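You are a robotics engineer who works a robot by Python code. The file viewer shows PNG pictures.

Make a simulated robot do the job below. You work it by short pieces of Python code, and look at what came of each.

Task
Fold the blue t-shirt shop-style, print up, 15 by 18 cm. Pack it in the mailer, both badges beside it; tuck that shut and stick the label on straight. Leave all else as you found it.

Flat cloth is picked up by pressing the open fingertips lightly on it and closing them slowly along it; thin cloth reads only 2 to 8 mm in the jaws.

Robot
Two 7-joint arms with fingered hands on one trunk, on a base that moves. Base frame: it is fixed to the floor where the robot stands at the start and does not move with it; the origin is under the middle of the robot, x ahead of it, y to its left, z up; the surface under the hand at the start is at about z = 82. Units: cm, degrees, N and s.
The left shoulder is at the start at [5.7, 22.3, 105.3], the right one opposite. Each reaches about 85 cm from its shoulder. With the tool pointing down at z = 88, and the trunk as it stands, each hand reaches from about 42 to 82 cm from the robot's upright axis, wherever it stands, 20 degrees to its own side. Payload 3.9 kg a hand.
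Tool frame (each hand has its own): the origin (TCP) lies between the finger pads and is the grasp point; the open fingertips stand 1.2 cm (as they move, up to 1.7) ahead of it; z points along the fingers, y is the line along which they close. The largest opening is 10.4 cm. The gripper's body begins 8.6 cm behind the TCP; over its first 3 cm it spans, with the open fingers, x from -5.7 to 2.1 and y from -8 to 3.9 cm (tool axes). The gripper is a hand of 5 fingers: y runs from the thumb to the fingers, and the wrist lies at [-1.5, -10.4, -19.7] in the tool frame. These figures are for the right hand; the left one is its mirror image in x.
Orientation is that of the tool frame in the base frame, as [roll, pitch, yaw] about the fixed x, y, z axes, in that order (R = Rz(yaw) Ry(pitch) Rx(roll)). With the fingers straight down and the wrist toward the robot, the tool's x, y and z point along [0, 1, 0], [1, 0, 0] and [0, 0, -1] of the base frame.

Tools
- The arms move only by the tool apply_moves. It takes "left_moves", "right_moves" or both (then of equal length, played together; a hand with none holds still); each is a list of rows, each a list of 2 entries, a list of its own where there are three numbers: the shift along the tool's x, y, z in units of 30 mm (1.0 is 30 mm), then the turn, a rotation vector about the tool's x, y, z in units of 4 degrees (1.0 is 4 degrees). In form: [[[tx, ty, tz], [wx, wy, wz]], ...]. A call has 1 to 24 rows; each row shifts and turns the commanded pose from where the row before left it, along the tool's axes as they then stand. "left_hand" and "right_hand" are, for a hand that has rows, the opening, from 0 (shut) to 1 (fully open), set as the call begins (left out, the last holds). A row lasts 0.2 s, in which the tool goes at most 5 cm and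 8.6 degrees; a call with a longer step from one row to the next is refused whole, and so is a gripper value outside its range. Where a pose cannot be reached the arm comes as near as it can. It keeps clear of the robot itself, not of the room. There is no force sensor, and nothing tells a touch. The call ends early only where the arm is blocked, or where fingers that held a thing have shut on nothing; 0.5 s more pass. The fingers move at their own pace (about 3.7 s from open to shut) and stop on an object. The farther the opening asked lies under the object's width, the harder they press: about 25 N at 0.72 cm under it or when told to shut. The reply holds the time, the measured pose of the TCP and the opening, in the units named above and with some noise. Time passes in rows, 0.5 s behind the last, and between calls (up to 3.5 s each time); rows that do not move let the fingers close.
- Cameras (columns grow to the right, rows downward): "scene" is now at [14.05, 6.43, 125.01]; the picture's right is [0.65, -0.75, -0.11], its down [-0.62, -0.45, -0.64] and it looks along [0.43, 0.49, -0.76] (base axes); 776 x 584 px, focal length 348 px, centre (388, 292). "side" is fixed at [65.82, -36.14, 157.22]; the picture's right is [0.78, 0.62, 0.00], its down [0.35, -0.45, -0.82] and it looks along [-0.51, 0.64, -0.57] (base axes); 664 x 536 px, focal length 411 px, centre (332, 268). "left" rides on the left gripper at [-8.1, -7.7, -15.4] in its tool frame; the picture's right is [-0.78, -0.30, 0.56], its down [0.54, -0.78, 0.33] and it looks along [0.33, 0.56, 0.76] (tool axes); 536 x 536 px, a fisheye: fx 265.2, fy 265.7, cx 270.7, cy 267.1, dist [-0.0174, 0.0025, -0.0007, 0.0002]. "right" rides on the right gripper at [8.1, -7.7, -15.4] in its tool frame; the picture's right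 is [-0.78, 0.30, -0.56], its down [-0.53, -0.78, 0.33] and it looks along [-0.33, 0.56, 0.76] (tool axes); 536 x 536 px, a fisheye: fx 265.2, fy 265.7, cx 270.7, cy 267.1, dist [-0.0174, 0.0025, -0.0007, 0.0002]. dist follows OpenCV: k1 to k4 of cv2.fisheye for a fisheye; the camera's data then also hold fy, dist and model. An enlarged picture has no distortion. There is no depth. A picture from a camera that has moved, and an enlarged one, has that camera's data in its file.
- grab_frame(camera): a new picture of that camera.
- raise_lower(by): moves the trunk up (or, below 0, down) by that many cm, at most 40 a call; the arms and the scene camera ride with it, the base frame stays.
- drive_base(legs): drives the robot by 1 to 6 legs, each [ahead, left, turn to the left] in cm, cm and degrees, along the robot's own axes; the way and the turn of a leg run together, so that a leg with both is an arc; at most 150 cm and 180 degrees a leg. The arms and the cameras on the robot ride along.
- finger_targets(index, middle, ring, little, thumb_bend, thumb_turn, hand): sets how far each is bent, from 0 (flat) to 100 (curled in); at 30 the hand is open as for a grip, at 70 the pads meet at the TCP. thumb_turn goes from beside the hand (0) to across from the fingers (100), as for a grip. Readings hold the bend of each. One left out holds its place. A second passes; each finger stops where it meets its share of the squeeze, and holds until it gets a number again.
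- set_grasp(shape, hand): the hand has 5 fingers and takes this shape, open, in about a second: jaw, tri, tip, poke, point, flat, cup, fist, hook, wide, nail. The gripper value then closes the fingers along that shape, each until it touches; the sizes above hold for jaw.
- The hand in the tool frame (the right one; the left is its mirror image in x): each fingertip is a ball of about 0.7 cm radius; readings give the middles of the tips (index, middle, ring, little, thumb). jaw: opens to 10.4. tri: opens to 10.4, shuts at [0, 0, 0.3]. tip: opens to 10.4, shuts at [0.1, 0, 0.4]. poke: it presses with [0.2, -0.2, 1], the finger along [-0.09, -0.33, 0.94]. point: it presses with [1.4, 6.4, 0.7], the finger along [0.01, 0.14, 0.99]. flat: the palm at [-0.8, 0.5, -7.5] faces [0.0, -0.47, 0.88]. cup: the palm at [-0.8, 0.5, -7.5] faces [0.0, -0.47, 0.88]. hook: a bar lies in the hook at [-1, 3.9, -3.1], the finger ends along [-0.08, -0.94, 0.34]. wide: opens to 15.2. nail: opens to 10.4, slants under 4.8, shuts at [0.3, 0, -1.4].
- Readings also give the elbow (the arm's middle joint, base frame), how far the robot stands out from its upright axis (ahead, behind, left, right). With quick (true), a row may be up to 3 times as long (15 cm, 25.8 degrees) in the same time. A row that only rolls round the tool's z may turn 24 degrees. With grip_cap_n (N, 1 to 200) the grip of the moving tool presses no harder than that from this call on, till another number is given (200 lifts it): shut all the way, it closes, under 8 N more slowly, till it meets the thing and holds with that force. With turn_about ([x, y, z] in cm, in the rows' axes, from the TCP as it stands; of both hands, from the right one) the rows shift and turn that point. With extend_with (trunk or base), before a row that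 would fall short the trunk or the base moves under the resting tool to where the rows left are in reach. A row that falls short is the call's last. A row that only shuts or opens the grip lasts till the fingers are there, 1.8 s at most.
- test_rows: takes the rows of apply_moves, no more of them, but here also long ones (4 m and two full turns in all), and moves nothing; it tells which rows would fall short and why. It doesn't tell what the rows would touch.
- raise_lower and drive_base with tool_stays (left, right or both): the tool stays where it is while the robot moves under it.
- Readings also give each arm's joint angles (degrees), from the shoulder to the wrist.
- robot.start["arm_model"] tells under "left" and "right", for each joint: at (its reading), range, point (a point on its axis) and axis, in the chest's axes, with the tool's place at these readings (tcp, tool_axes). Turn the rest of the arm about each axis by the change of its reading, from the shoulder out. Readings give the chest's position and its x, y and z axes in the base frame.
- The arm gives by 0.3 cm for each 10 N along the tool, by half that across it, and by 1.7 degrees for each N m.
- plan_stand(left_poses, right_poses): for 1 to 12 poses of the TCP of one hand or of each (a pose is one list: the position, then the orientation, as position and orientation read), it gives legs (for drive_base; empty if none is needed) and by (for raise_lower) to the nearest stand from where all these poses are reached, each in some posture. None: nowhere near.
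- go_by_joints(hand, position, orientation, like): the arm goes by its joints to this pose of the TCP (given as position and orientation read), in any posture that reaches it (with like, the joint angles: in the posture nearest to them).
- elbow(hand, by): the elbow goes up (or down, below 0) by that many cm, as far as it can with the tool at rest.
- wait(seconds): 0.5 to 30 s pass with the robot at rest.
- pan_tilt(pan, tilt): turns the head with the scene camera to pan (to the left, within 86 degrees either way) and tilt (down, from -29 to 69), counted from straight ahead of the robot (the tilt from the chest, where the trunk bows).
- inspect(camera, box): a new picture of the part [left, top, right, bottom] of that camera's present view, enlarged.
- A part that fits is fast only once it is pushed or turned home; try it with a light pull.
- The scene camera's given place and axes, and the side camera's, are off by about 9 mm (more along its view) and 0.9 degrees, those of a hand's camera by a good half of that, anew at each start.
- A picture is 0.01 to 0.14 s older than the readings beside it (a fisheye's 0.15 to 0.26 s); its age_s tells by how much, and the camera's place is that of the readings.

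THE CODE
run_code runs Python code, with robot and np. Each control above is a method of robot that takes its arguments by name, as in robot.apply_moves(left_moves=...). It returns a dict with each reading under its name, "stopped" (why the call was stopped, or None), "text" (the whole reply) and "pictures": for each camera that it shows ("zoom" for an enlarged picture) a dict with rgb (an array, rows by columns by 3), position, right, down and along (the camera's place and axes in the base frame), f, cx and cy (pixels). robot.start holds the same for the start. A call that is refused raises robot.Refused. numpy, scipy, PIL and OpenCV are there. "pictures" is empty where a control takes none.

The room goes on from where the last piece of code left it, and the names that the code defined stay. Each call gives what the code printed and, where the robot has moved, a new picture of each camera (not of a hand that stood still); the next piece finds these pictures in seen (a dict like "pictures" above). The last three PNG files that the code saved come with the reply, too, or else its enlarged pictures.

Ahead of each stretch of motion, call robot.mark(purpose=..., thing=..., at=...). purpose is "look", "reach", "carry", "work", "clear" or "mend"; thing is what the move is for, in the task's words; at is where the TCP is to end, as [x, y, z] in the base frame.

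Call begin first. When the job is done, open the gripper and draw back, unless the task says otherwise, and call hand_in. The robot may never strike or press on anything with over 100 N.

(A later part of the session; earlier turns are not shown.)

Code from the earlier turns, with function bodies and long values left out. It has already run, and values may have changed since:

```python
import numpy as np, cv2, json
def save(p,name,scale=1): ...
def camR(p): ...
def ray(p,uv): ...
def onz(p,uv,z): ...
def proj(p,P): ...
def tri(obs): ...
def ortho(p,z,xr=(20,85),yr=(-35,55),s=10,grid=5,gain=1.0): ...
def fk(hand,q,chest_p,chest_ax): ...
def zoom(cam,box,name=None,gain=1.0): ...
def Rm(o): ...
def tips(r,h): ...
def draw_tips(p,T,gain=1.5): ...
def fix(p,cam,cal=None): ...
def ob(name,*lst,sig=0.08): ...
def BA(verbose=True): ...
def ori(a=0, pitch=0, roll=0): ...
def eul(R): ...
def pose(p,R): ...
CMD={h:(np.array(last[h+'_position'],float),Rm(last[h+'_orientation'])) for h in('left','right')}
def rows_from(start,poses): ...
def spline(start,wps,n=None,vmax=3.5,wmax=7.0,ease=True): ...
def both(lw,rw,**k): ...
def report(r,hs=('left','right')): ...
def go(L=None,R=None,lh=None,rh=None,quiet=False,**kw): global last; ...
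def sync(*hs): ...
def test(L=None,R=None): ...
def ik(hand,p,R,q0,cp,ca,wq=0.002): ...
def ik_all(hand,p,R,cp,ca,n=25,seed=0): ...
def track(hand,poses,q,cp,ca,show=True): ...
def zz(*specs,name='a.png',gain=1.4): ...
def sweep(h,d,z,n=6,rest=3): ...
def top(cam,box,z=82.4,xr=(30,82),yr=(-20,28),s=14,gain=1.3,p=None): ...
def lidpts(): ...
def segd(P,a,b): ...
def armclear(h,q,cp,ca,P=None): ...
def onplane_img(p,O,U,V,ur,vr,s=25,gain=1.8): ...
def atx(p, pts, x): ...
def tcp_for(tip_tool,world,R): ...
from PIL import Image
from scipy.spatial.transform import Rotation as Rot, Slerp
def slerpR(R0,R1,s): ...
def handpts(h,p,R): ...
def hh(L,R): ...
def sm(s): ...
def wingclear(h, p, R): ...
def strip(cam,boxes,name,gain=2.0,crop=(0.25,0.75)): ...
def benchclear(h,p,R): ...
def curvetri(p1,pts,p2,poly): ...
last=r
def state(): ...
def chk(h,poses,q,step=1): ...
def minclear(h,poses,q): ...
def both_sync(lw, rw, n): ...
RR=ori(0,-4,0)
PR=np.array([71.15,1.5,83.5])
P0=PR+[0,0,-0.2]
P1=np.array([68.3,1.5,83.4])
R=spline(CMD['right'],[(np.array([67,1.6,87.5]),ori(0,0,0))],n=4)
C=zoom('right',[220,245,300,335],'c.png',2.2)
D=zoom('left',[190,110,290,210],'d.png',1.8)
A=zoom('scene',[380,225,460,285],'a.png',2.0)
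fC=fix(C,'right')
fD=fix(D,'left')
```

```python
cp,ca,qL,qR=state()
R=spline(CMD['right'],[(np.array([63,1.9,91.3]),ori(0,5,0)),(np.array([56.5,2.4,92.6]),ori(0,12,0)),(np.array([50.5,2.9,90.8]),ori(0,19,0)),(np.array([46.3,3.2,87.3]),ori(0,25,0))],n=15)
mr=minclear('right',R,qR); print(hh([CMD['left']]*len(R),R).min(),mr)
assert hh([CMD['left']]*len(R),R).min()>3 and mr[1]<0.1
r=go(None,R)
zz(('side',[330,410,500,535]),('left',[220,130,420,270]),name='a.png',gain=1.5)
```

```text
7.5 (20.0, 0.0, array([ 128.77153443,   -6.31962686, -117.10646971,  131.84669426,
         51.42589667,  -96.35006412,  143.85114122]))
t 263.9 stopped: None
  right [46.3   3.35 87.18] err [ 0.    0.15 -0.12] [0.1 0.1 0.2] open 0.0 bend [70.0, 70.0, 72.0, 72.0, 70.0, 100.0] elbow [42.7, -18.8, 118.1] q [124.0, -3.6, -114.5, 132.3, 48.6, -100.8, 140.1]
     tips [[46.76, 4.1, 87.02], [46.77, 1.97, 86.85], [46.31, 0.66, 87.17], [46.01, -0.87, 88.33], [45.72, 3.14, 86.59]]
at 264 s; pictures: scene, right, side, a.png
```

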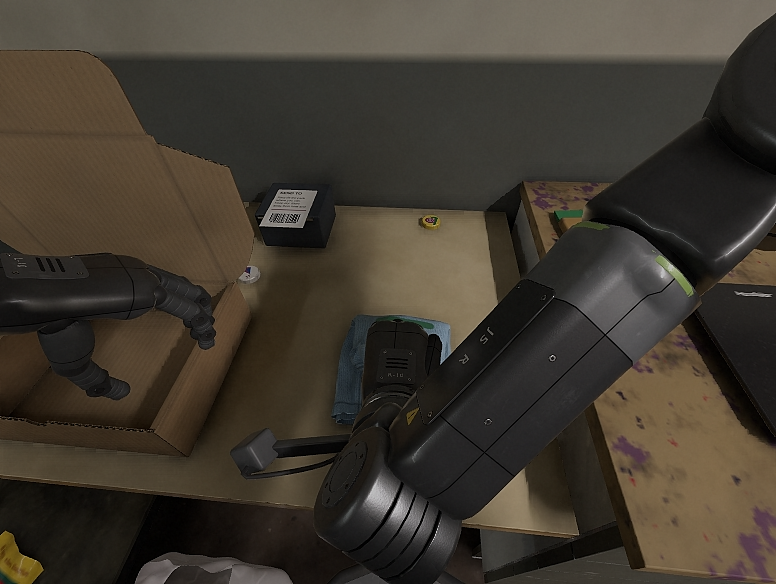

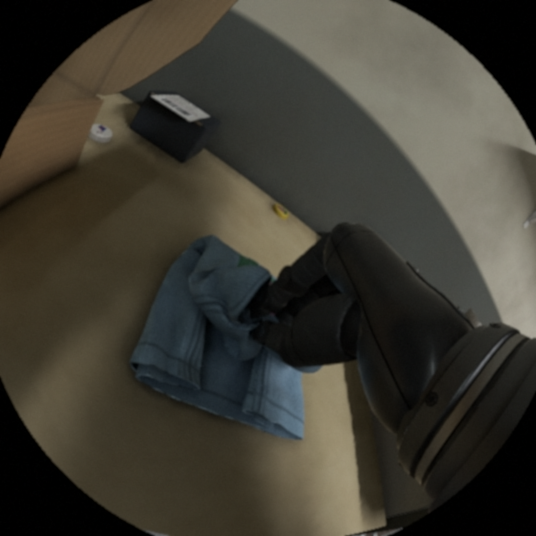

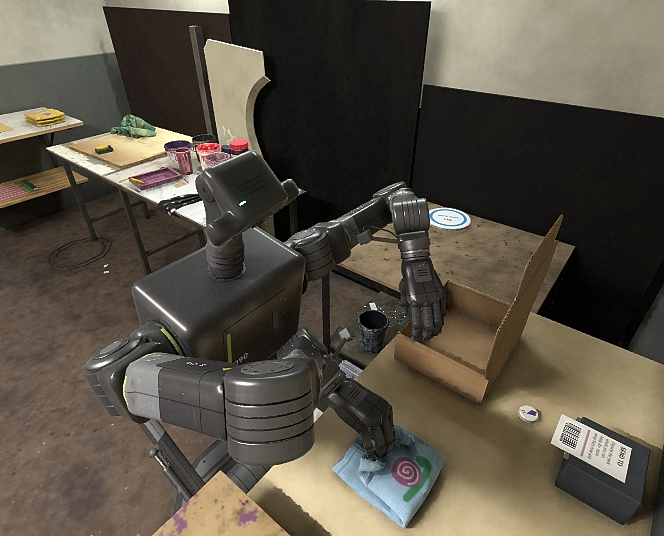

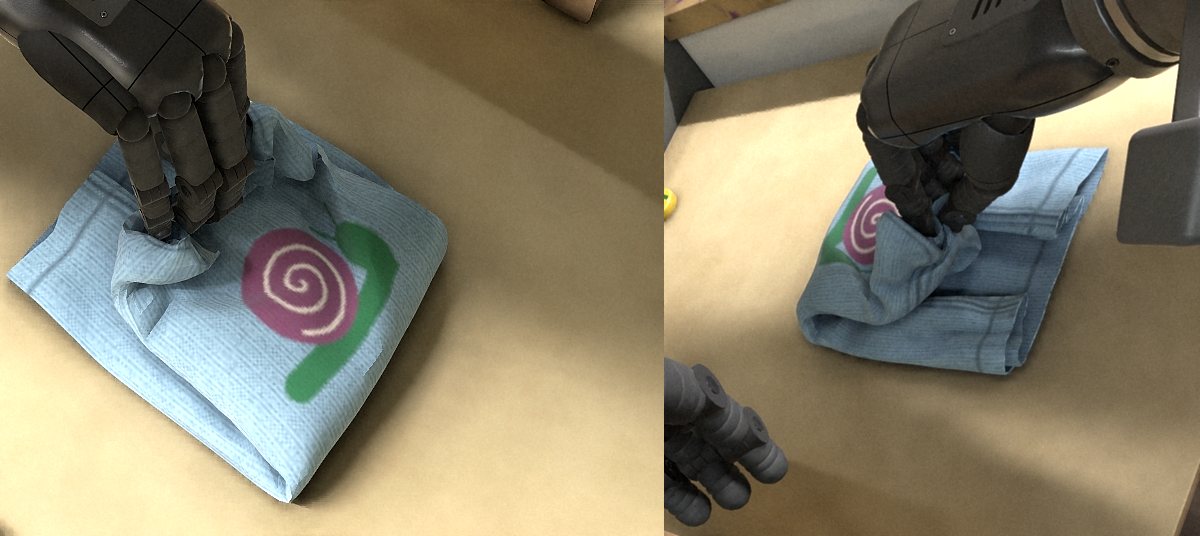

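```python
o2=top('side',[320,410,470,536],z=83.2,xr=(34,64),yr=(-10,16),s=24,gain=1.1)
o4=top('scene',[310,290,480,450],z=83.6,xr=(34,64),yr=(-10,16),s=24,gain=1.6)
Image.fromarray(np.hstack([o2,o4])).save('t.png')
B=zoom('side',[330,410,470,535],'b.png',1.3); C=zoom('right',[120,220,330,450],'c.png',1.8)
```

```text
at 264 s; pictures: t.png, b.png, c.png
```

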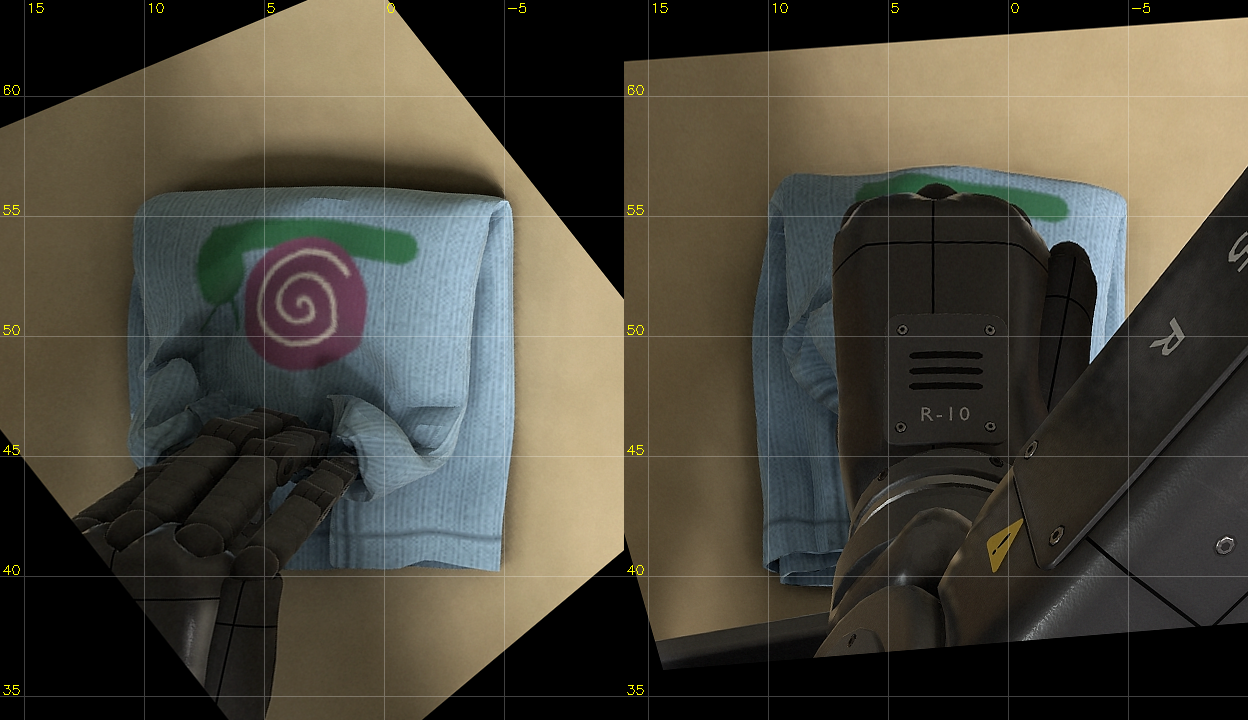

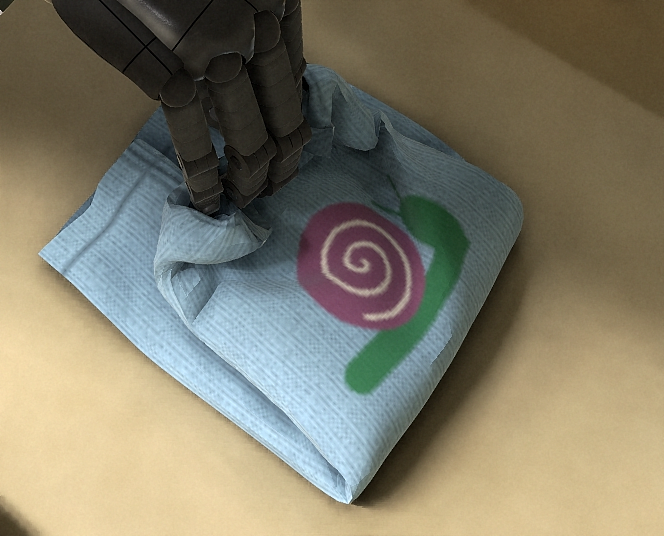

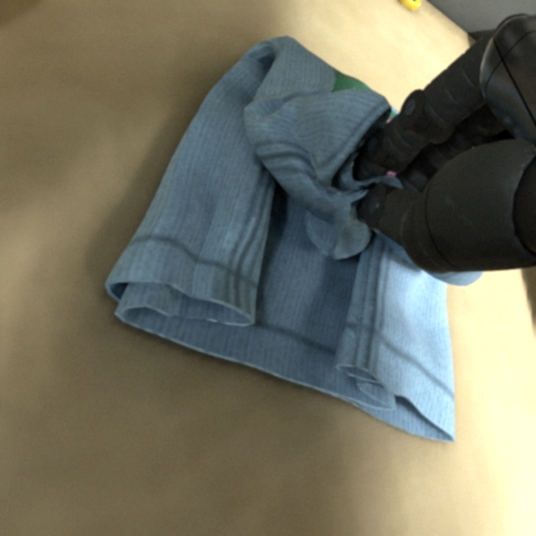

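```python
cp,ca,qL,qR=state()
R=spline(CMD['right'],[(np.array([45.3,3.2,85.8]),ori(0,24,0))],n=3)
r=go(None,R,quiet=True)
R=spline(CMD['right'],[(np.array([44.3,3.4,85.7]),ori(0,8,0))],n=8,ease=False)
print(minclear('right',R,qR))
r=go(None,R,rh=0.45)
B=zoom('side',[330,410,470,535],'b.png',1.3); C=zoom('right',[140,220,350,430],'c.png',1.8); D=zoom('left',[240,140,400,260],'d.png',1.6)
```

```text
(24.5, 0.0, array([ 121.49405985,    2.96577042, -108.14471183,  129.036594  ,
         60.32365703,  -90.42988925,  129.64203719]))
t 267.4 stopped: None
  right [44.34  3.47 85.65] err [ 0.04  0.07 -0.05] [-0.1 -0.   0.1] open 4.74 bend [52.0, 52.0, 52.0, 52.0, 51.0, 100.0] elbow [44.5, -23.7, 113.3] q [114.1, 5.3, -103.5, 129.3, 56.7, -97.2, 125.4]
     tips [[47.33, 4.12, 85.69], [47.41, 2.39, 85.72], [47.46, 0.67, 86.05], [47.49, -0.81, 87.26], [41.21, 3.44, 84.99]]
at 267 s; pictures: scene, right, side, b.png, c.png, d.png
```

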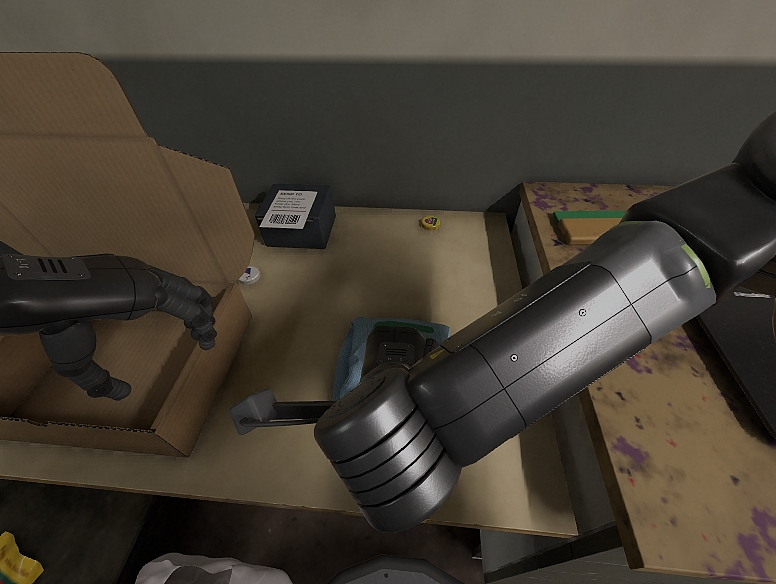

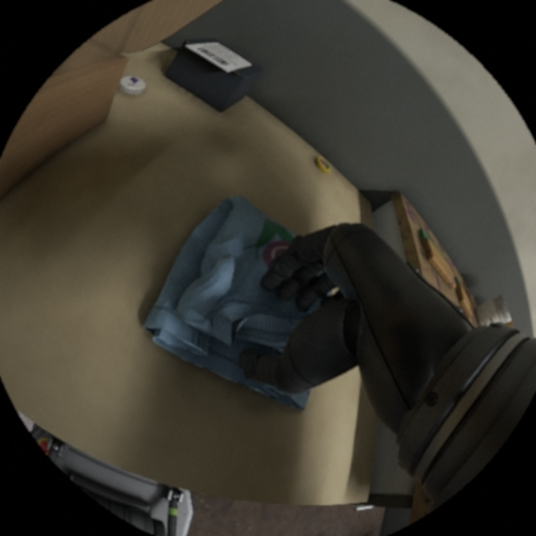

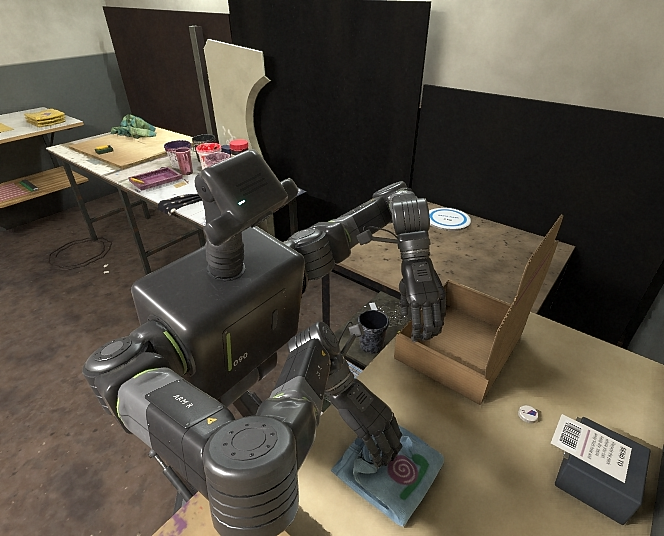

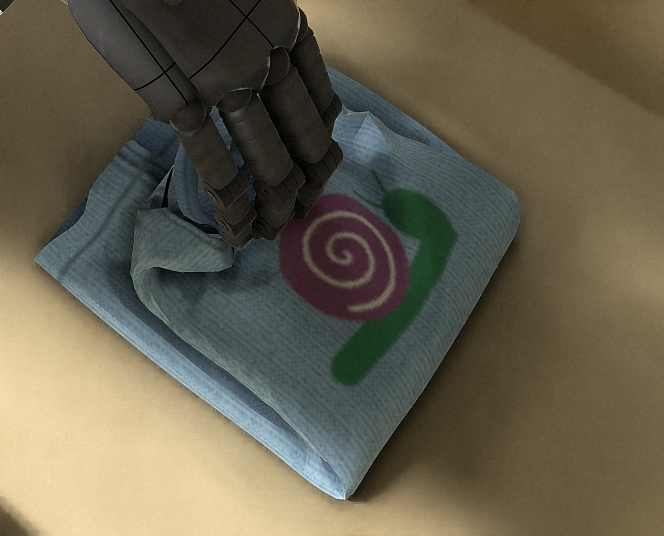

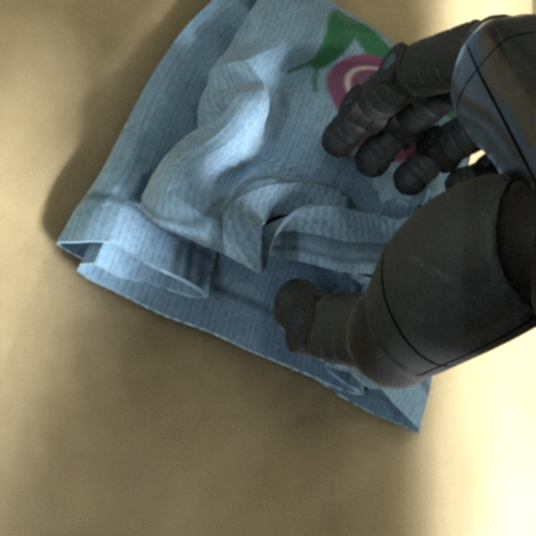

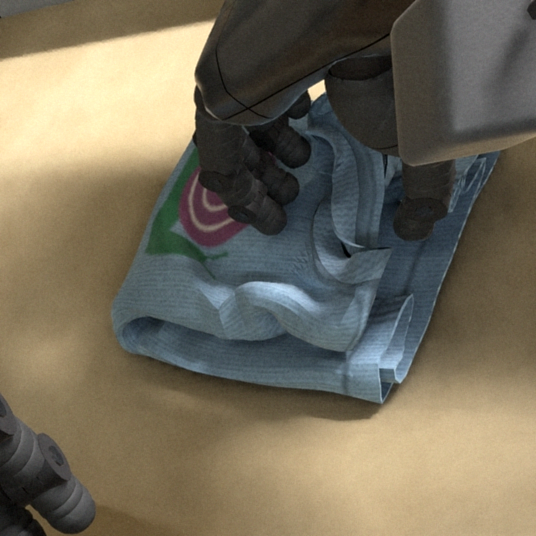

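```python
fB=fix(B,'side'); fC=fix(C,'right'); fD=fix(D,'left')
print('snail',tri([(fB,(340,250)),(fD,(213,205))]))
print('L tip',tri([(fC,(262,272)),(fD,(390,250))]))
print('antenna',tri([(fC,(289,71)),(fD,(226,256))]), tri([(fB,(374,170)),(fD,(226,256))]))
print('L bump',tri([(fB,(368,112)),(fD,(228,290))]))
for z in [84,85,86,87]:
    print(z,[onz(fB,uv,z).round(1) for uv in [(233,262),(137,210),(133,280),(185,215)]],[onz(fD,uv,z).round(1) for uv in [(325,95),(330,150),(335,215)]])
E=zoom('left',[305,155,365,215],'d.png',1.8); F=zoom('side',[345,440,405,490],'b.png',1.6)
```

```text
snail (array([51.1 ,  2.67, 85.19]), array([0.52, 0.52]))
L tip (array([41.14,  5.62, 86.1 ]), array([0.07, 0.07]))
antenna (array([47.21,  7.52, 87.72]), array([0.26, 0.26])) (array([49.81,  5.98, 85.24]), array([0.39, 0.39]))
L bump (array([48.41,  8.  , 85.75]), array([0.3, 0.3]))
84 [array([47.2, -0.3, 84. ]), array([42.7, -1. , 84. ]), array([44.3, -3.6, 84. ]), array([44.4,  0.1, 84. ])] [array([48.8, -4.3, 84. ]), array([47.2, -1. , 84. ]), array([45.5,  2.6, 84. ])]
85 [array([47.5, -0.8, 85. ]), array([43. , -1.4, 85. ]), array([44.6, -4. , 85. ]), array([44.7, -0.4, 85. ])] [array([48.1, -3.4, 85. ]), array([46.5, -0.2, 85. ]), array([44.9,  3.3, 85. ])]
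86 [array([47.7, -1.3, 86. ]), array([43.3, -1.9, 86. ]), array([44.9, -4.5, 86. ]), array([45. , -0.9, 86. ])] [array([47.3, -2.4, 86. ]), array([45.9,  0.6, 86. ]), array([44.3,  4. , 86. ])]
87 [array([48. , -1.8, 87. ]), array([43.6, -2.4, 87. ]), array([45.2, -4.9, 87. ]), array([45.3, -1.4, 87. ])] [array([46.6, -1.5, 87. ]), array([45.2,  1.5, 87. ]), array([43.7,  4.7, 87. ])]
at 267 s; pictures: d.png, b.png
```

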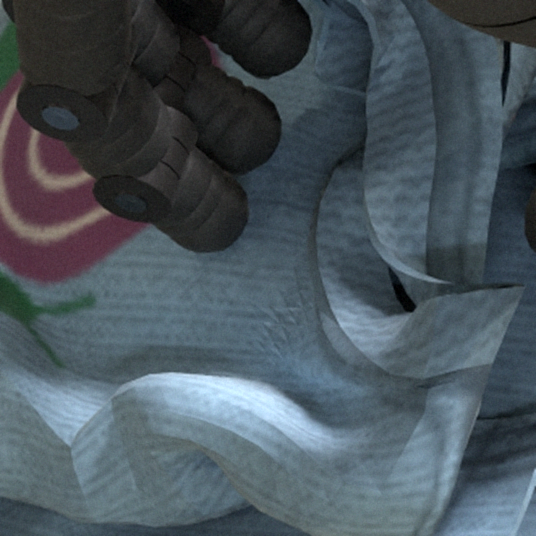

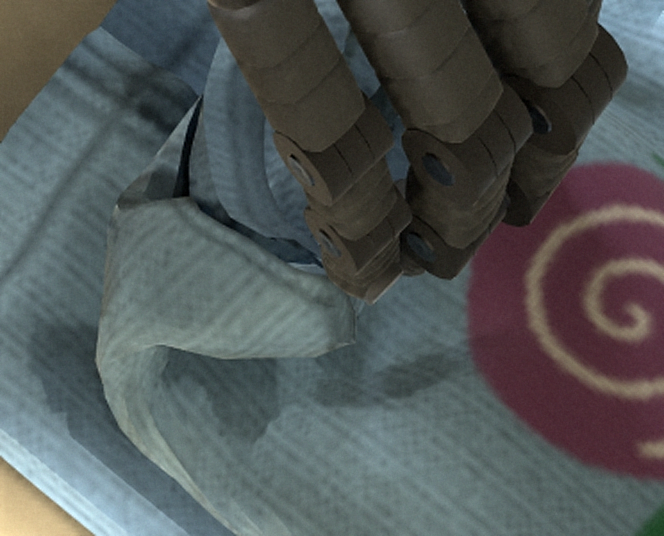

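```python
cp,ca,qL,qR=state()
def byfinger(f,R,tip=(-0.6,3.1,0.38)):
    return (np.array(f,float)-R@np.array(tip),R)
Rb=ori(5,-24,12)
W=[byfinger((49.3,2.3,86.0),ori(0,-8,4)),byfinger((50.2,-0.3,85.6),Rb),byfinger((48,-0.6,85.2),Rb),byfinger((44,-0.9,85.3),Rb),byfinger((39.5,-1.0,85.0),Rb),byfinger((37.5,-1.0,88),ori(10,-15,8))]
for p,R_ in W: print(p.round(1),[(p+R_@np.array(t)).round(1) for t in [(0,-3.1,0.3),(-2.8,3.1,0),(-4.3,3.3,-1.2)]])
R=spline(CMD['right'],W,n=20)
mr=minclear('right',R,qR); print(hh([CMD['left']]*len(R),R).min(),mr)
t=test(None,R)
```

```text
[46.3  2.9 86.8] [array([43.2,  2.9, 87. ]), array([49.3,  0.1, 86.2]), array([49.7, -1.5, 87.3])]
[47.5 -0.  87.3] [array([44.6, -0.2, 88.3]), array([50.4, -2.5, 85.5]), array([51. , -4.2, 86.2])]
[45.3 -0.3 86.9] [array([42.4, -0.5, 87.9]), array([48.2, -2.8, 85.1]), array([48.8, -4.5, 85.8])]
[41.3 -0.6 87. ] [array([38.4, -0.8, 88. ]), array([44.2, -3.1, 85.2]), array([44.8, -4.8, 85.9])]
[36.8 -0.7 86.7] [array([33.9, -0.9, 87.7]), array([39.7, -3.2, 84.9]), array([40.3, -4.9, 85.6])]
[34.6 -1.  89.2] [array([31.5, -1.5, 89.8]), array([37.9, -3.2, 88.1]), array([38.6, -4.7, 89. ])]
7.8 (22.9, 0.0, array([114.1055271 ,  22.75891158, -88.52571985, 141.16621128,
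        80.96978592, -84.98807495, 113.64632741]))
every row is in reach
right fingertips at the last pose, as now bent (base frame): [[37.2, 0.2, 88.1], [37.6, -1.4, 87.8], [37.9, -3.1, 88.0], [38.6, -4.7, 88.9], [31.5, -1.4, 89.7]]
at 267 s; pictures: scene, side
```

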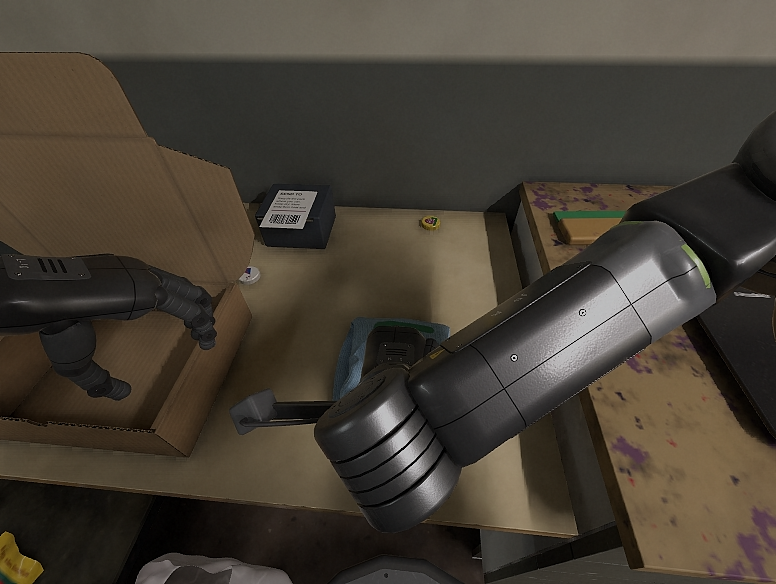

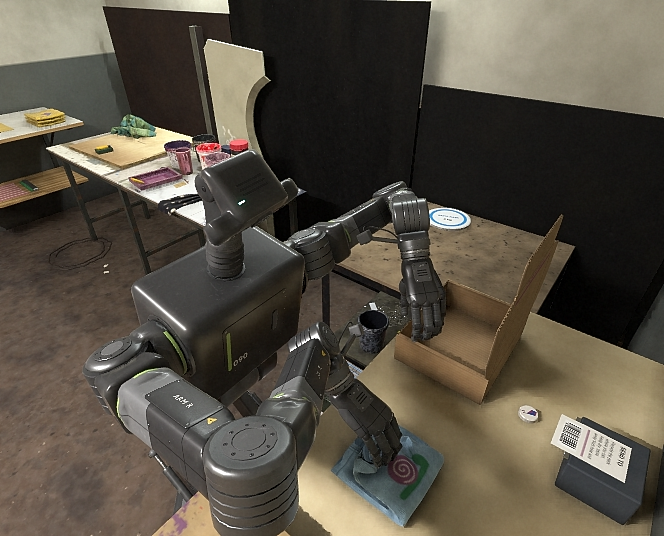

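```python
W=[byfinger((49.2,2.3,86.1),ori(0,-8,4)),byfinger((49.9,-0.5,85.7),Rb),byfinger((47.8,-0.8,85.3),Rb),byfinger((44,-1.0,85.4),Rb),byfinger((41,-1.1,85.3),Rb)]
R=spline(CMD['right'],W,n=16)
robot.mark(purpose='work',thing='blue t-shirt (smooth the shoulder out)',at=W[-1][0].round(1).tolist())
r=go(None,R)
B=zoom('side',[320,410,470,535],'b.png',1.3); C=zoom('right',[140,150,350,360],'c.png',1.8); D=zoom('left',[240,130,420,260],'d.png',1.6)
```

```text
t 270.9 stopped: None
  right [38.34 -0.78 86.98] err [ 0.    0.04 -0.03] [-0.  -0.2 -0.1] open 4.74 bend [52.0, 52.0, 52.0, 52.0, 51.0, 100.0] elbow [42.1, -36.4, 110.1] q [108.6, 28.2, -91.4, 132.3, 82.7, -79.6, 106.8]
     tips [[40.89, 0.15, 85.56], [40.97, -1.55, 85.22], [41.19, -3.29, 85.14], [41.86, -4.93, 85.85], [35.34, -1.01, 88.07]]
at 271 s; pictures: scene, right, side, b.png, c.png, d.png
```

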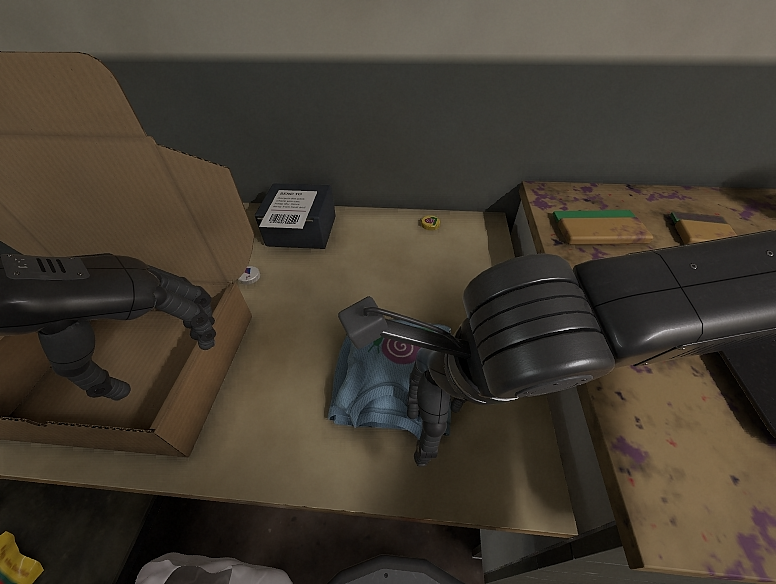

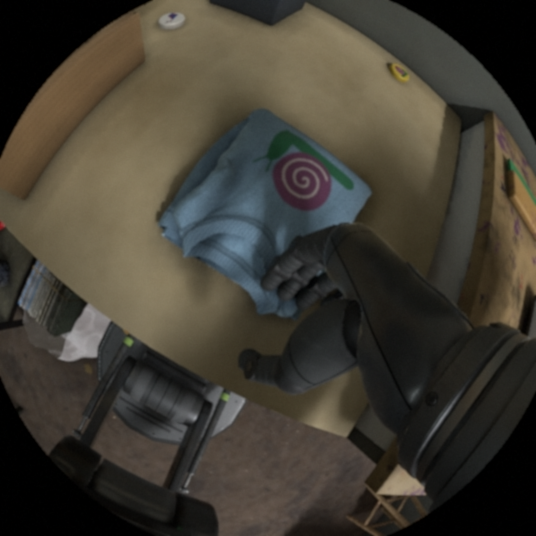

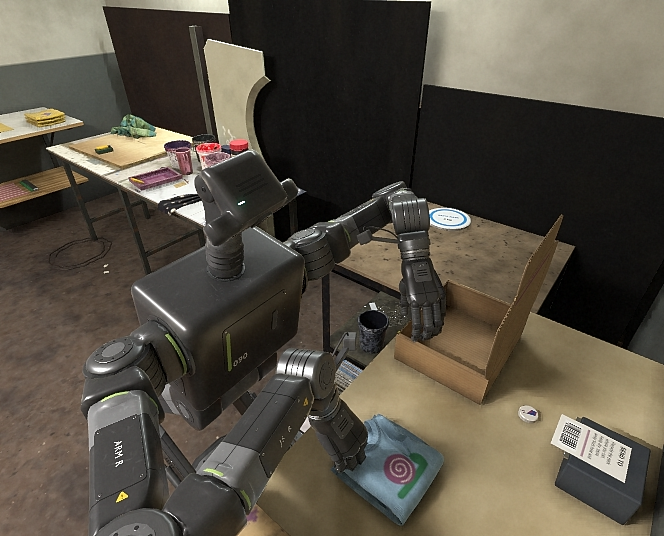

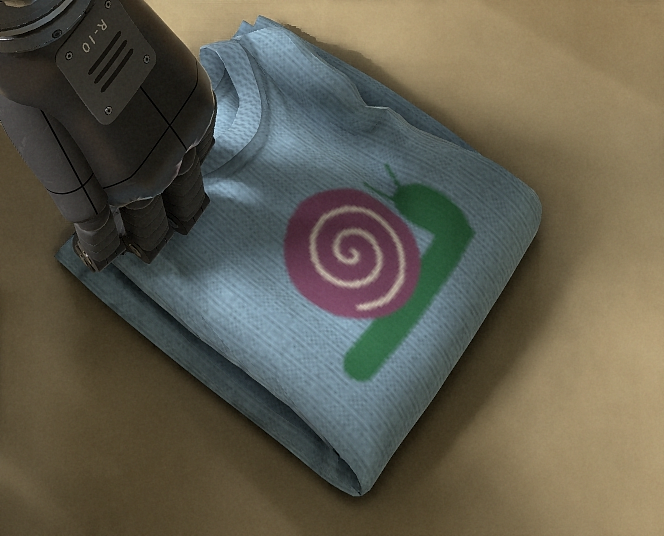

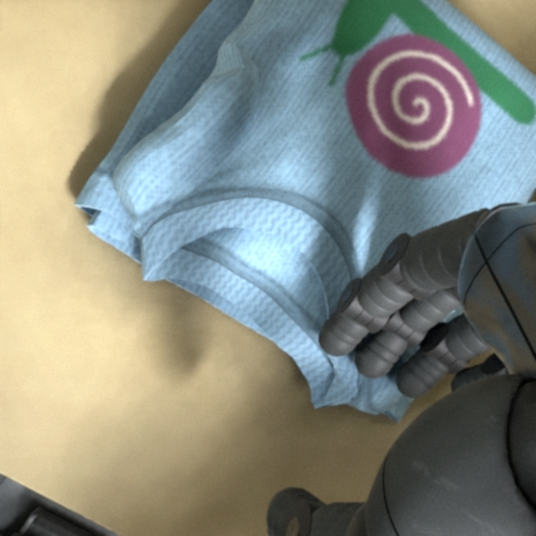

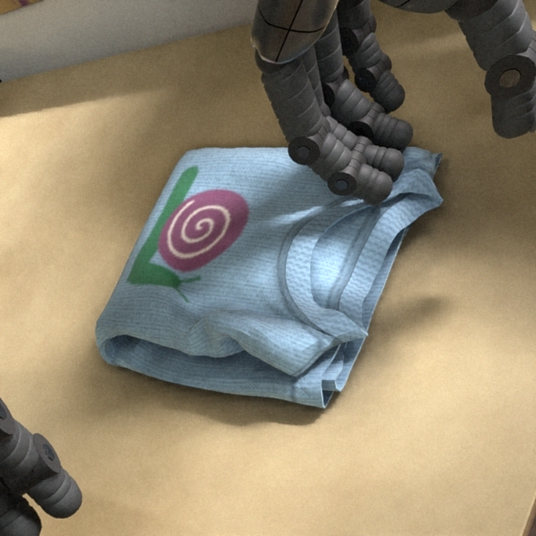

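```python
fB=fix(B,'side'); fC=fix(C,'right'); fD=fix(D,'left')
print('snail',tri([(fB,(350,250)),(fC,(417,104)),(fD,(204,226))]))
print('L tip',tri([(fC,(146,282)),(fD,(367,333)),(fB,(200,46))]))
print('R tip',tri([(fC,(315,407)),(fD,(443,205))]))
print('R hem corner',tri([(fC,(401,420)),(fD,(441,156))]))
print('L hem top corner',tri([(fC,(76,207)),(fD,(328,405))]))
print('L hem 2',tri([(fC,(88,228)),(fD,(343,391))]))
print('front collar',tri([(fC,(270,200)),(fD,(287,253))]))
o2=top('side',[320,410,470,536],z=83.2,xr=(34,62),yr=(-9,15),s=22,gain=1.1)
o4=top('scene',[310,290,480,450],z=83.2,xr=(34,62),yr=(-9,15),s=22,gain=1.6)
o1=top('right',[140,90,390,340],z=83.2,xr=(34,62),yr=(-9,15),s=22,gain=1.6)
Image.fromarray(np.hstack([o2,o4,o1])).save('t.png')
```

```text
snail (array([50.38,  1.98, 85.23]), array([0.02, 0.02, 0.  ]))
L tip (array([39.36,  6.98, 83.75]), array([0.16, 0.14, 0.03]))
R tip (array([38.56, -0.91, 82.93]), array([0.15, 0.15]))
R hem corner (array([39.93, -4.63, 82.1 ]), array([0.14, 0.14]))
L hem top corner (array([40.31, 10.64, 82.85]), array([0.01, 0.01]))
L hem 2 (array([39.85,  9.84, 82.96]), array([0.01, 0.01]))
front collar (array([43.53,  4.73, 86.74]), array([0.05, 0.05]))
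at 271 s; pictures: t.png
```

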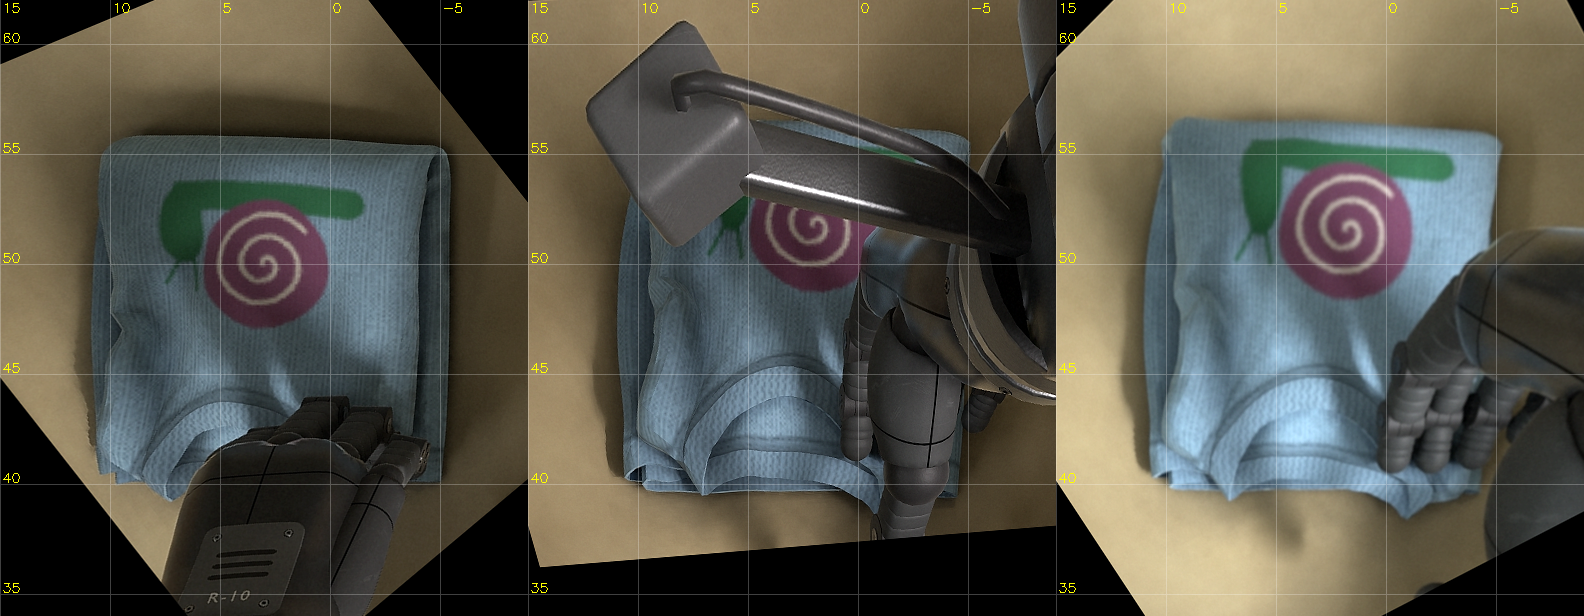

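```python
cp,ca,qL,qR=state()
Rb=ori(3,-22,6)
W=[byfinger((43,0.5,87.6),Rb),byfinger((47,2.9,86.8),Rb),byfinger((47.4,3.1,85.1),Rb),byfinger((45,3.1,84.8),Rb),byfinger((44.2,3.1,84.8),Rb)]
R=spline(CMD['right'],W,n=13)
mr=minclear('right',R,qR); print(hh([CMD['left']]*len(R),R).min(),mr)
assert hh([CMD['left']]*len(R),R).min()>3 and mr[1]<0.1
robot.mark(purpose='work',thing='blue t-shirt (draw the top half out to 18 cm)',at=W[-1][0].round(1).tolist())
r=go(None,R)
def three(xr=(33,61),yr=(-9,15),z=83.2,sb=[320,410,470,536],cb=[310,290,480,460],hb=('right',[120,130,400,410])):
    o2=top('side',sb,z=z,xr=xr,yr=yr,s=22,gain=1.1)
    o4=top('scene',cb,z=z,xr=xr,yr=yr,s=22,gain=1.6)
    o1=top(hb[0],hb[1],z=z,xr=xr,yr=yr,s=22,gain=1.6)
    Image.fromarray(np.hstack([o2,o4,o1])).save('t.png')
three()
```

```text
8.5 (22.2, 0.0, array([109.70140468,  16.06195599, -93.6072646 , 120.01934146,
        82.40175494, -82.64322385, 104.98941302]))
t 274.1 stopped: None
  right [41.43  3.59 86.3 ] err [-0.04  0.08 -0.07] [-0.1  0.2 -0. ] open 4.74 bend [52.0, 52.0, 52.0, 52.0, 51.0, 100.0] elbow [44.1, -30.0, 111.4] q [110.5, 16.3, -94.3, 120.4, 82.9, -81.8, 105.2]
     tips [[44.02, 4.4, 84.89], [44.13, 2.68, 84.71], [44.35, 0.95, 84.81], [45.01, -0.62, 85.69], [38.4, 3.44, 87.3]]
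at 274 s; pictures: scene, right, side, t.png
```

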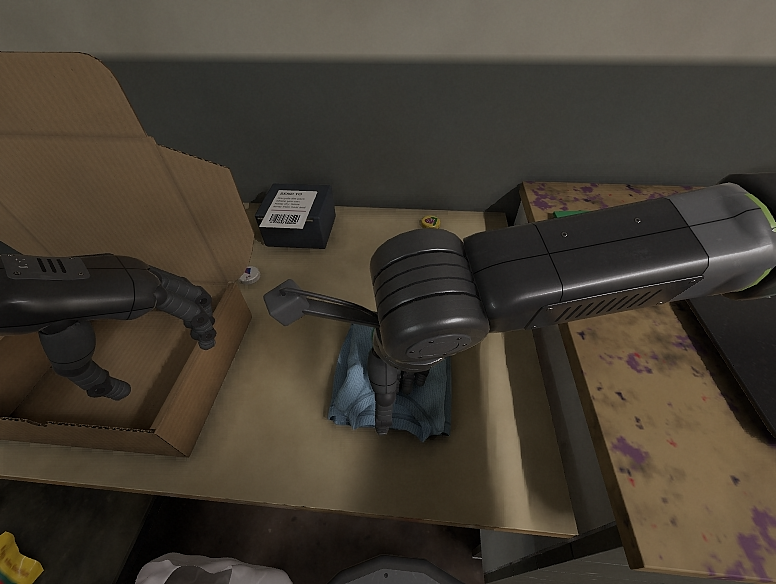

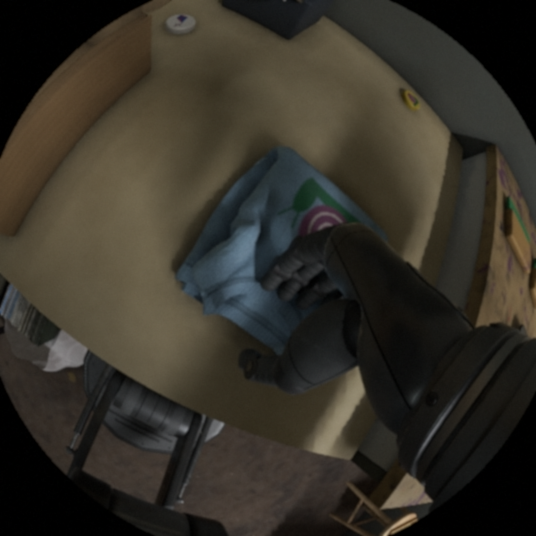

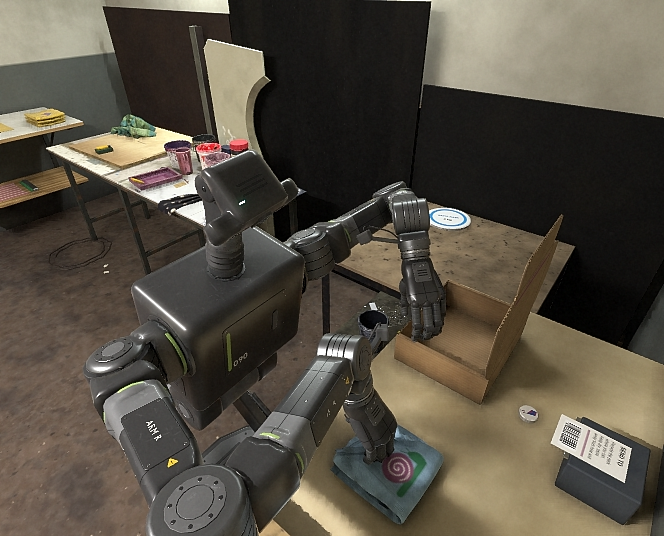

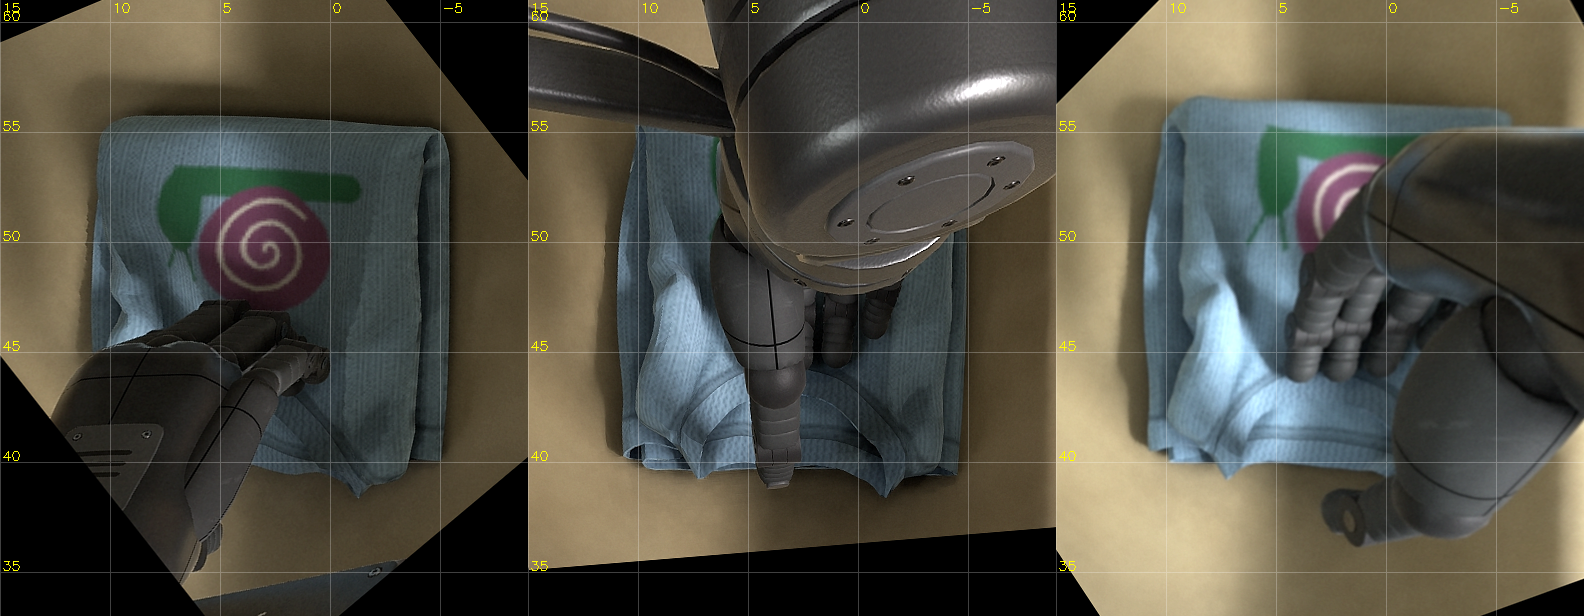

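```python
cp0,ca0,qL,qR=state()
b0=last['robot x, y, heading']
def stance(x,y,phi):
    dR=Rot.from_euler('z',phi-b0[2],degrees=True).as_matrix()
    c=np.array([x,y,0])+dR@(cp0-np.array([b0[0],b0[1],0]))
    return c,(dR@ca0.T).T
print(ca0, stance(*b0))
def pair(c,pitch,toe=18,roll=16,half=4.75,yaw=0):
    Rz=Rot.from_euler('z',yaw,degrees=True).as_matrix()
    c=np.array(c,float)
    return (c+Rz@[0,half,0],ori(yaw-toe,pitch,-roll)),(c+Rz@[0,-half,0],ori(yaw+toe,pitch,roll))
keys=[((54.2,3.95,88),-8),((54.2,3.95,83.9),-8),((52.2,3.95,83.9),-8),((47,3.95,95),0),((41,8,104),5),((40,22,107),8),((39,38.8,106),8),((39,38.8,97),8),((46,38.8,93),8),((51.3,38.8,85.8),8)]
def dense(keys,n=5):
    out=[]
    for (c0,p0),(c1,p1) in zip(keys[:-1],keys[1:]):
        for s in np.arange(n)/n: out.append(pair(np.array(c0)*(1-s)+s*np.array(c1),p0*(1-s)+s*p1))
    out.append(pair(*keys[-1])); return out
D_=dense(keys)
RNG=np.array(robot.start['arm_model']['left']['range'])
def run(h,poses,q,cp,ca):
    es=[];ms=[];cl=[];qs=[]
    for p,R in poses:
        res=ik(h,p,R,q,cp,ca); q=res[0]; es.append(res[1]); qs.append(q); ms.append(np.minimum(q-RNG[:,0],RNG[:,1]-q).min()); cl.append(armclear(h,q,cp,ca))
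    return np.array(es),np.array(ms),np.array(cl),np.array(qs)
for st in [(7,-0.4,15),(3,-0.4,15),(3,-0.4,25),(0,-0.4,25),(3,-0.4,32)]:
    cp,ca=stance(*st)
    print(st)
    for h,i,q in (('left',0,qL),('right',1,qR)):
        e,m,cl,qs=run(h,[d[i] for d in D_],q,cp,ca)
        print('  ',h,'emax',e.max().round(2),'margin',m[::5].round(0),'clear',cl.min().round(1)); print('      ',qs[5].round(0),qs[30].round(0),qs[-1].round(0))
cp,ca=cp0,ca0
```

```text
[[ 9.865e-01 -5.000e-04 -1.637e-01]
 [ 3.000e-04  1.000e+00 -1.600e-03]
 [ 1.637e-01  1.600e-03  9.865e-01]] (array([  8.84,  -0.19, 105.95]), array([[ 9.865e-01, -5.000e-04, -1.637e-01],
       [ 3.000e-04,  1.000e+00, -1.600e-03],
       [ 1.637e-01,  1.600e-03,  9.865e-01]]))
(7, -0.4, 15)
   left emax 0.0 margin [42. 42. 37. 21. 13. 20. 37. 34. 43. 48.] clear 6.7
       [ 99.  27. -92. 102.  77. -57.  53.] [110.  84. -69. 103. 121. -78.  -3.] [ 91.  71. -83.  92. 116. -49. -19.]
   right emax 0.0 margin [18. 18. 14.  2.  3. 23. 10.  8. 12. 13.] clear 6.7
       [104.  55. -99. 126.  64. -62.  82.] [135. -13. -87.  87.  77. -81. 108.] [ 114.  -10. -110.   84.   56.  -61.  113.]
(3, -0.4, 15)
   left emax 0.0 margin [45. 45. 47. 30. 20. 26. 38. 40. 49. 48.] clear 6.7
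       [ 99.  22. -93.  92.  82. -55.  46.] [111.  78. -71.  98. 118. -77.  -3.] [ 90.  63. -82.  83. 116. -51. -20.]
   right emax 0.0 margin [27. 26. 22.  9.  8. 27. 12. 11. 14. 15.] clear 6.7
       [104.  53. -98. 118.  68. -60.  75.] [131. -11. -87.  84.  75. -79. 103.] [ 110.   -8. -108.   78.   55.  -59.  106.]
(3, -0.4, 25)
   left emax 0.0 margin [31. 31. 34. 39. 28. 34. 39. 47. 51. 52.] clear 6.7
       [100.   8. -93.  81.  87. -54.  37.] [108.  61. -70.  90. 117. -76.  -5.] [ 89.  46. -77.  73. 112. -56. -22.]
   right emax 0.29 margin [18. 18. 14.  1.  1. 20. 22. 21. 26. 28.] clear 6.7
       [105.  69. -99. 126.  66. -61.  77.] [130.  -1. -89.  92.  74. -85. 108.] [ 110.    5. -108.   89.   51.  -65.  111.]
(0, -0.4, 25)
   left emax 0.0 margin [27. 27. 30. 40. 34. 39. 40. 50. 52. 52.] clear 6.7
       [ 99.   4. -93.  71.  91. -55.  31.] [109.  57. -71.  85. 116. -75.  -7.] [ 90.  40. -76.  64. 112. -57. -25.]
   right emax 0.0 margin [25. 24. 20.  7.  5. 23. 24. 24. 28. 29.] clear 6.7
       [104.  68. -99. 120.  68. -59.  72.] [129.   1. -89.  90.  72. -83. 104.] [ 108.    6. -106.   85.   51.  -62.  106.]
(3, -0.4, 32)
   left emax 0.0 margin [21. 21. 24. 34. 34. 39. 39. 49. 52. 53.] clear 6.7
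       [ 99.  -2. -93.  73.  91. -54.  30.] [107.  50. -69.  84. 116. -76.  -8.] [ 89.  33. -75.  63. 111. -59. -25.]
   right emax 1.68 margin [13. 13.  9.  1.  1. 16. 26. 29. 35. 37.] clear 6.7
       [ 105.   81. -100.  131.   65.  -63.   77.] [130.   6. -89.  98.  73. -89. 111.] [ 110.   14. -108.   96.   49.  -69.  115.]
at 274 s; pictures: none, as the robot has not moved
```

```python
cp,ca,qL,qR=state()
TIPS_R=lambda w:[(0.57,w,0.38),(-1.15,w+0.03,0.4),(-2.8,w+0.1,0.0),(-4.3,w+0.25,-1.25),(0,-w-0.05,0.3)]
def tipsw(h,p,R,w):
    m=1 if h=='right' else -1
    return np.array([p+R@np.array([t[0]*m,t[1],t[2]]) for t in TIPS_R(w)])
(l,Rl),(r_,Rr)=pair((54.3,3.95,84.0),-7,toe=17,roll=15,half=4.9)
print(tipsw('left',l,Rl,3.55).round(2)); print(tipsw('right',r_,Rr,3.55).round(2))
def camgap(l,Rl,r_,Rr): return np.linalg.norm((l+Rl@[-8.6,-8.6,-16.6])-(r_+Rr@[8.6,-8.6,-16.6]))
print(camgap(l,Rl,r_,Rr),hh([(l,Rl)],[(r_,Rr)]))
lw=[(np.array([45,19,97]),ori(-30,-3,-8)),(l+[-1,2,6.5],Rl),(l+[0,0,4.5],Rl)]
rw=[(np.array([43,1.5,90]),ori(8,-16,10)),(r_+[-1.5,-0.7,6],Rr),(r_+[0,0,4.5],Rr)]
L,R=both_sync(lw,rw,14)
print(hh(L,R)); print(minclear('left',L,qL),minclear('right',R,qR))
t=test(L+[(l+[0,0,2],Rl),(l,Rl)],R+[(r_+[0,0,2],Rr),(r_,Rr)])
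```

```text
[[57.45  7.21 83.35]
 [57.91  8.8  82.88]
 [58.47 10.4  82.84]
 [59.23 12.03 83.63]
 [50.83  9.83 84.15]]
[[57.45  0.69 83.35]
 [57.91 -0.9  82.88]
 [58.47 -2.5  82.84]
 [59.23 -4.13 83.63]
 [50.83 -1.93 84.15]]
5.819398203095875 [0.9]
[8.7 9.1 9.6 9.1 8.  7.2 6.6 6.  5.4 4.7 4.1 3.2 2.  0.9]
(5.9, 0.0, array([105.27057056,  48.40592389, -91.45938432, 117.57739085,
        77.06597082, -62.55982189,  62.28153124])) (24.1, 0.0, array([106.56479506,  33.07502573, -92.90476896, 112.86277191,
        72.9708647 , -64.20274803,  73.97462565]))
every row is in reach
left fingertips at the last pose, as now bent (base frame): [[57.7, 7.1, 83.3], [58.1, 8.7, 82.9], [58.7, 10.2, 82.8], [59.5, 11.8, 83.6], [50.4, 10.0, 84.2]]
right fingertips at the last pose, as now bent (base frame): [[56.9, 0.6, 83.3], [57.4, -0.9, 82.9], [58.0, -2.6, 82.8], [58.7, -4.2, 83.6], [51.2, -1.7, 84.0]]
at 274 s; pictures: scene, side
```

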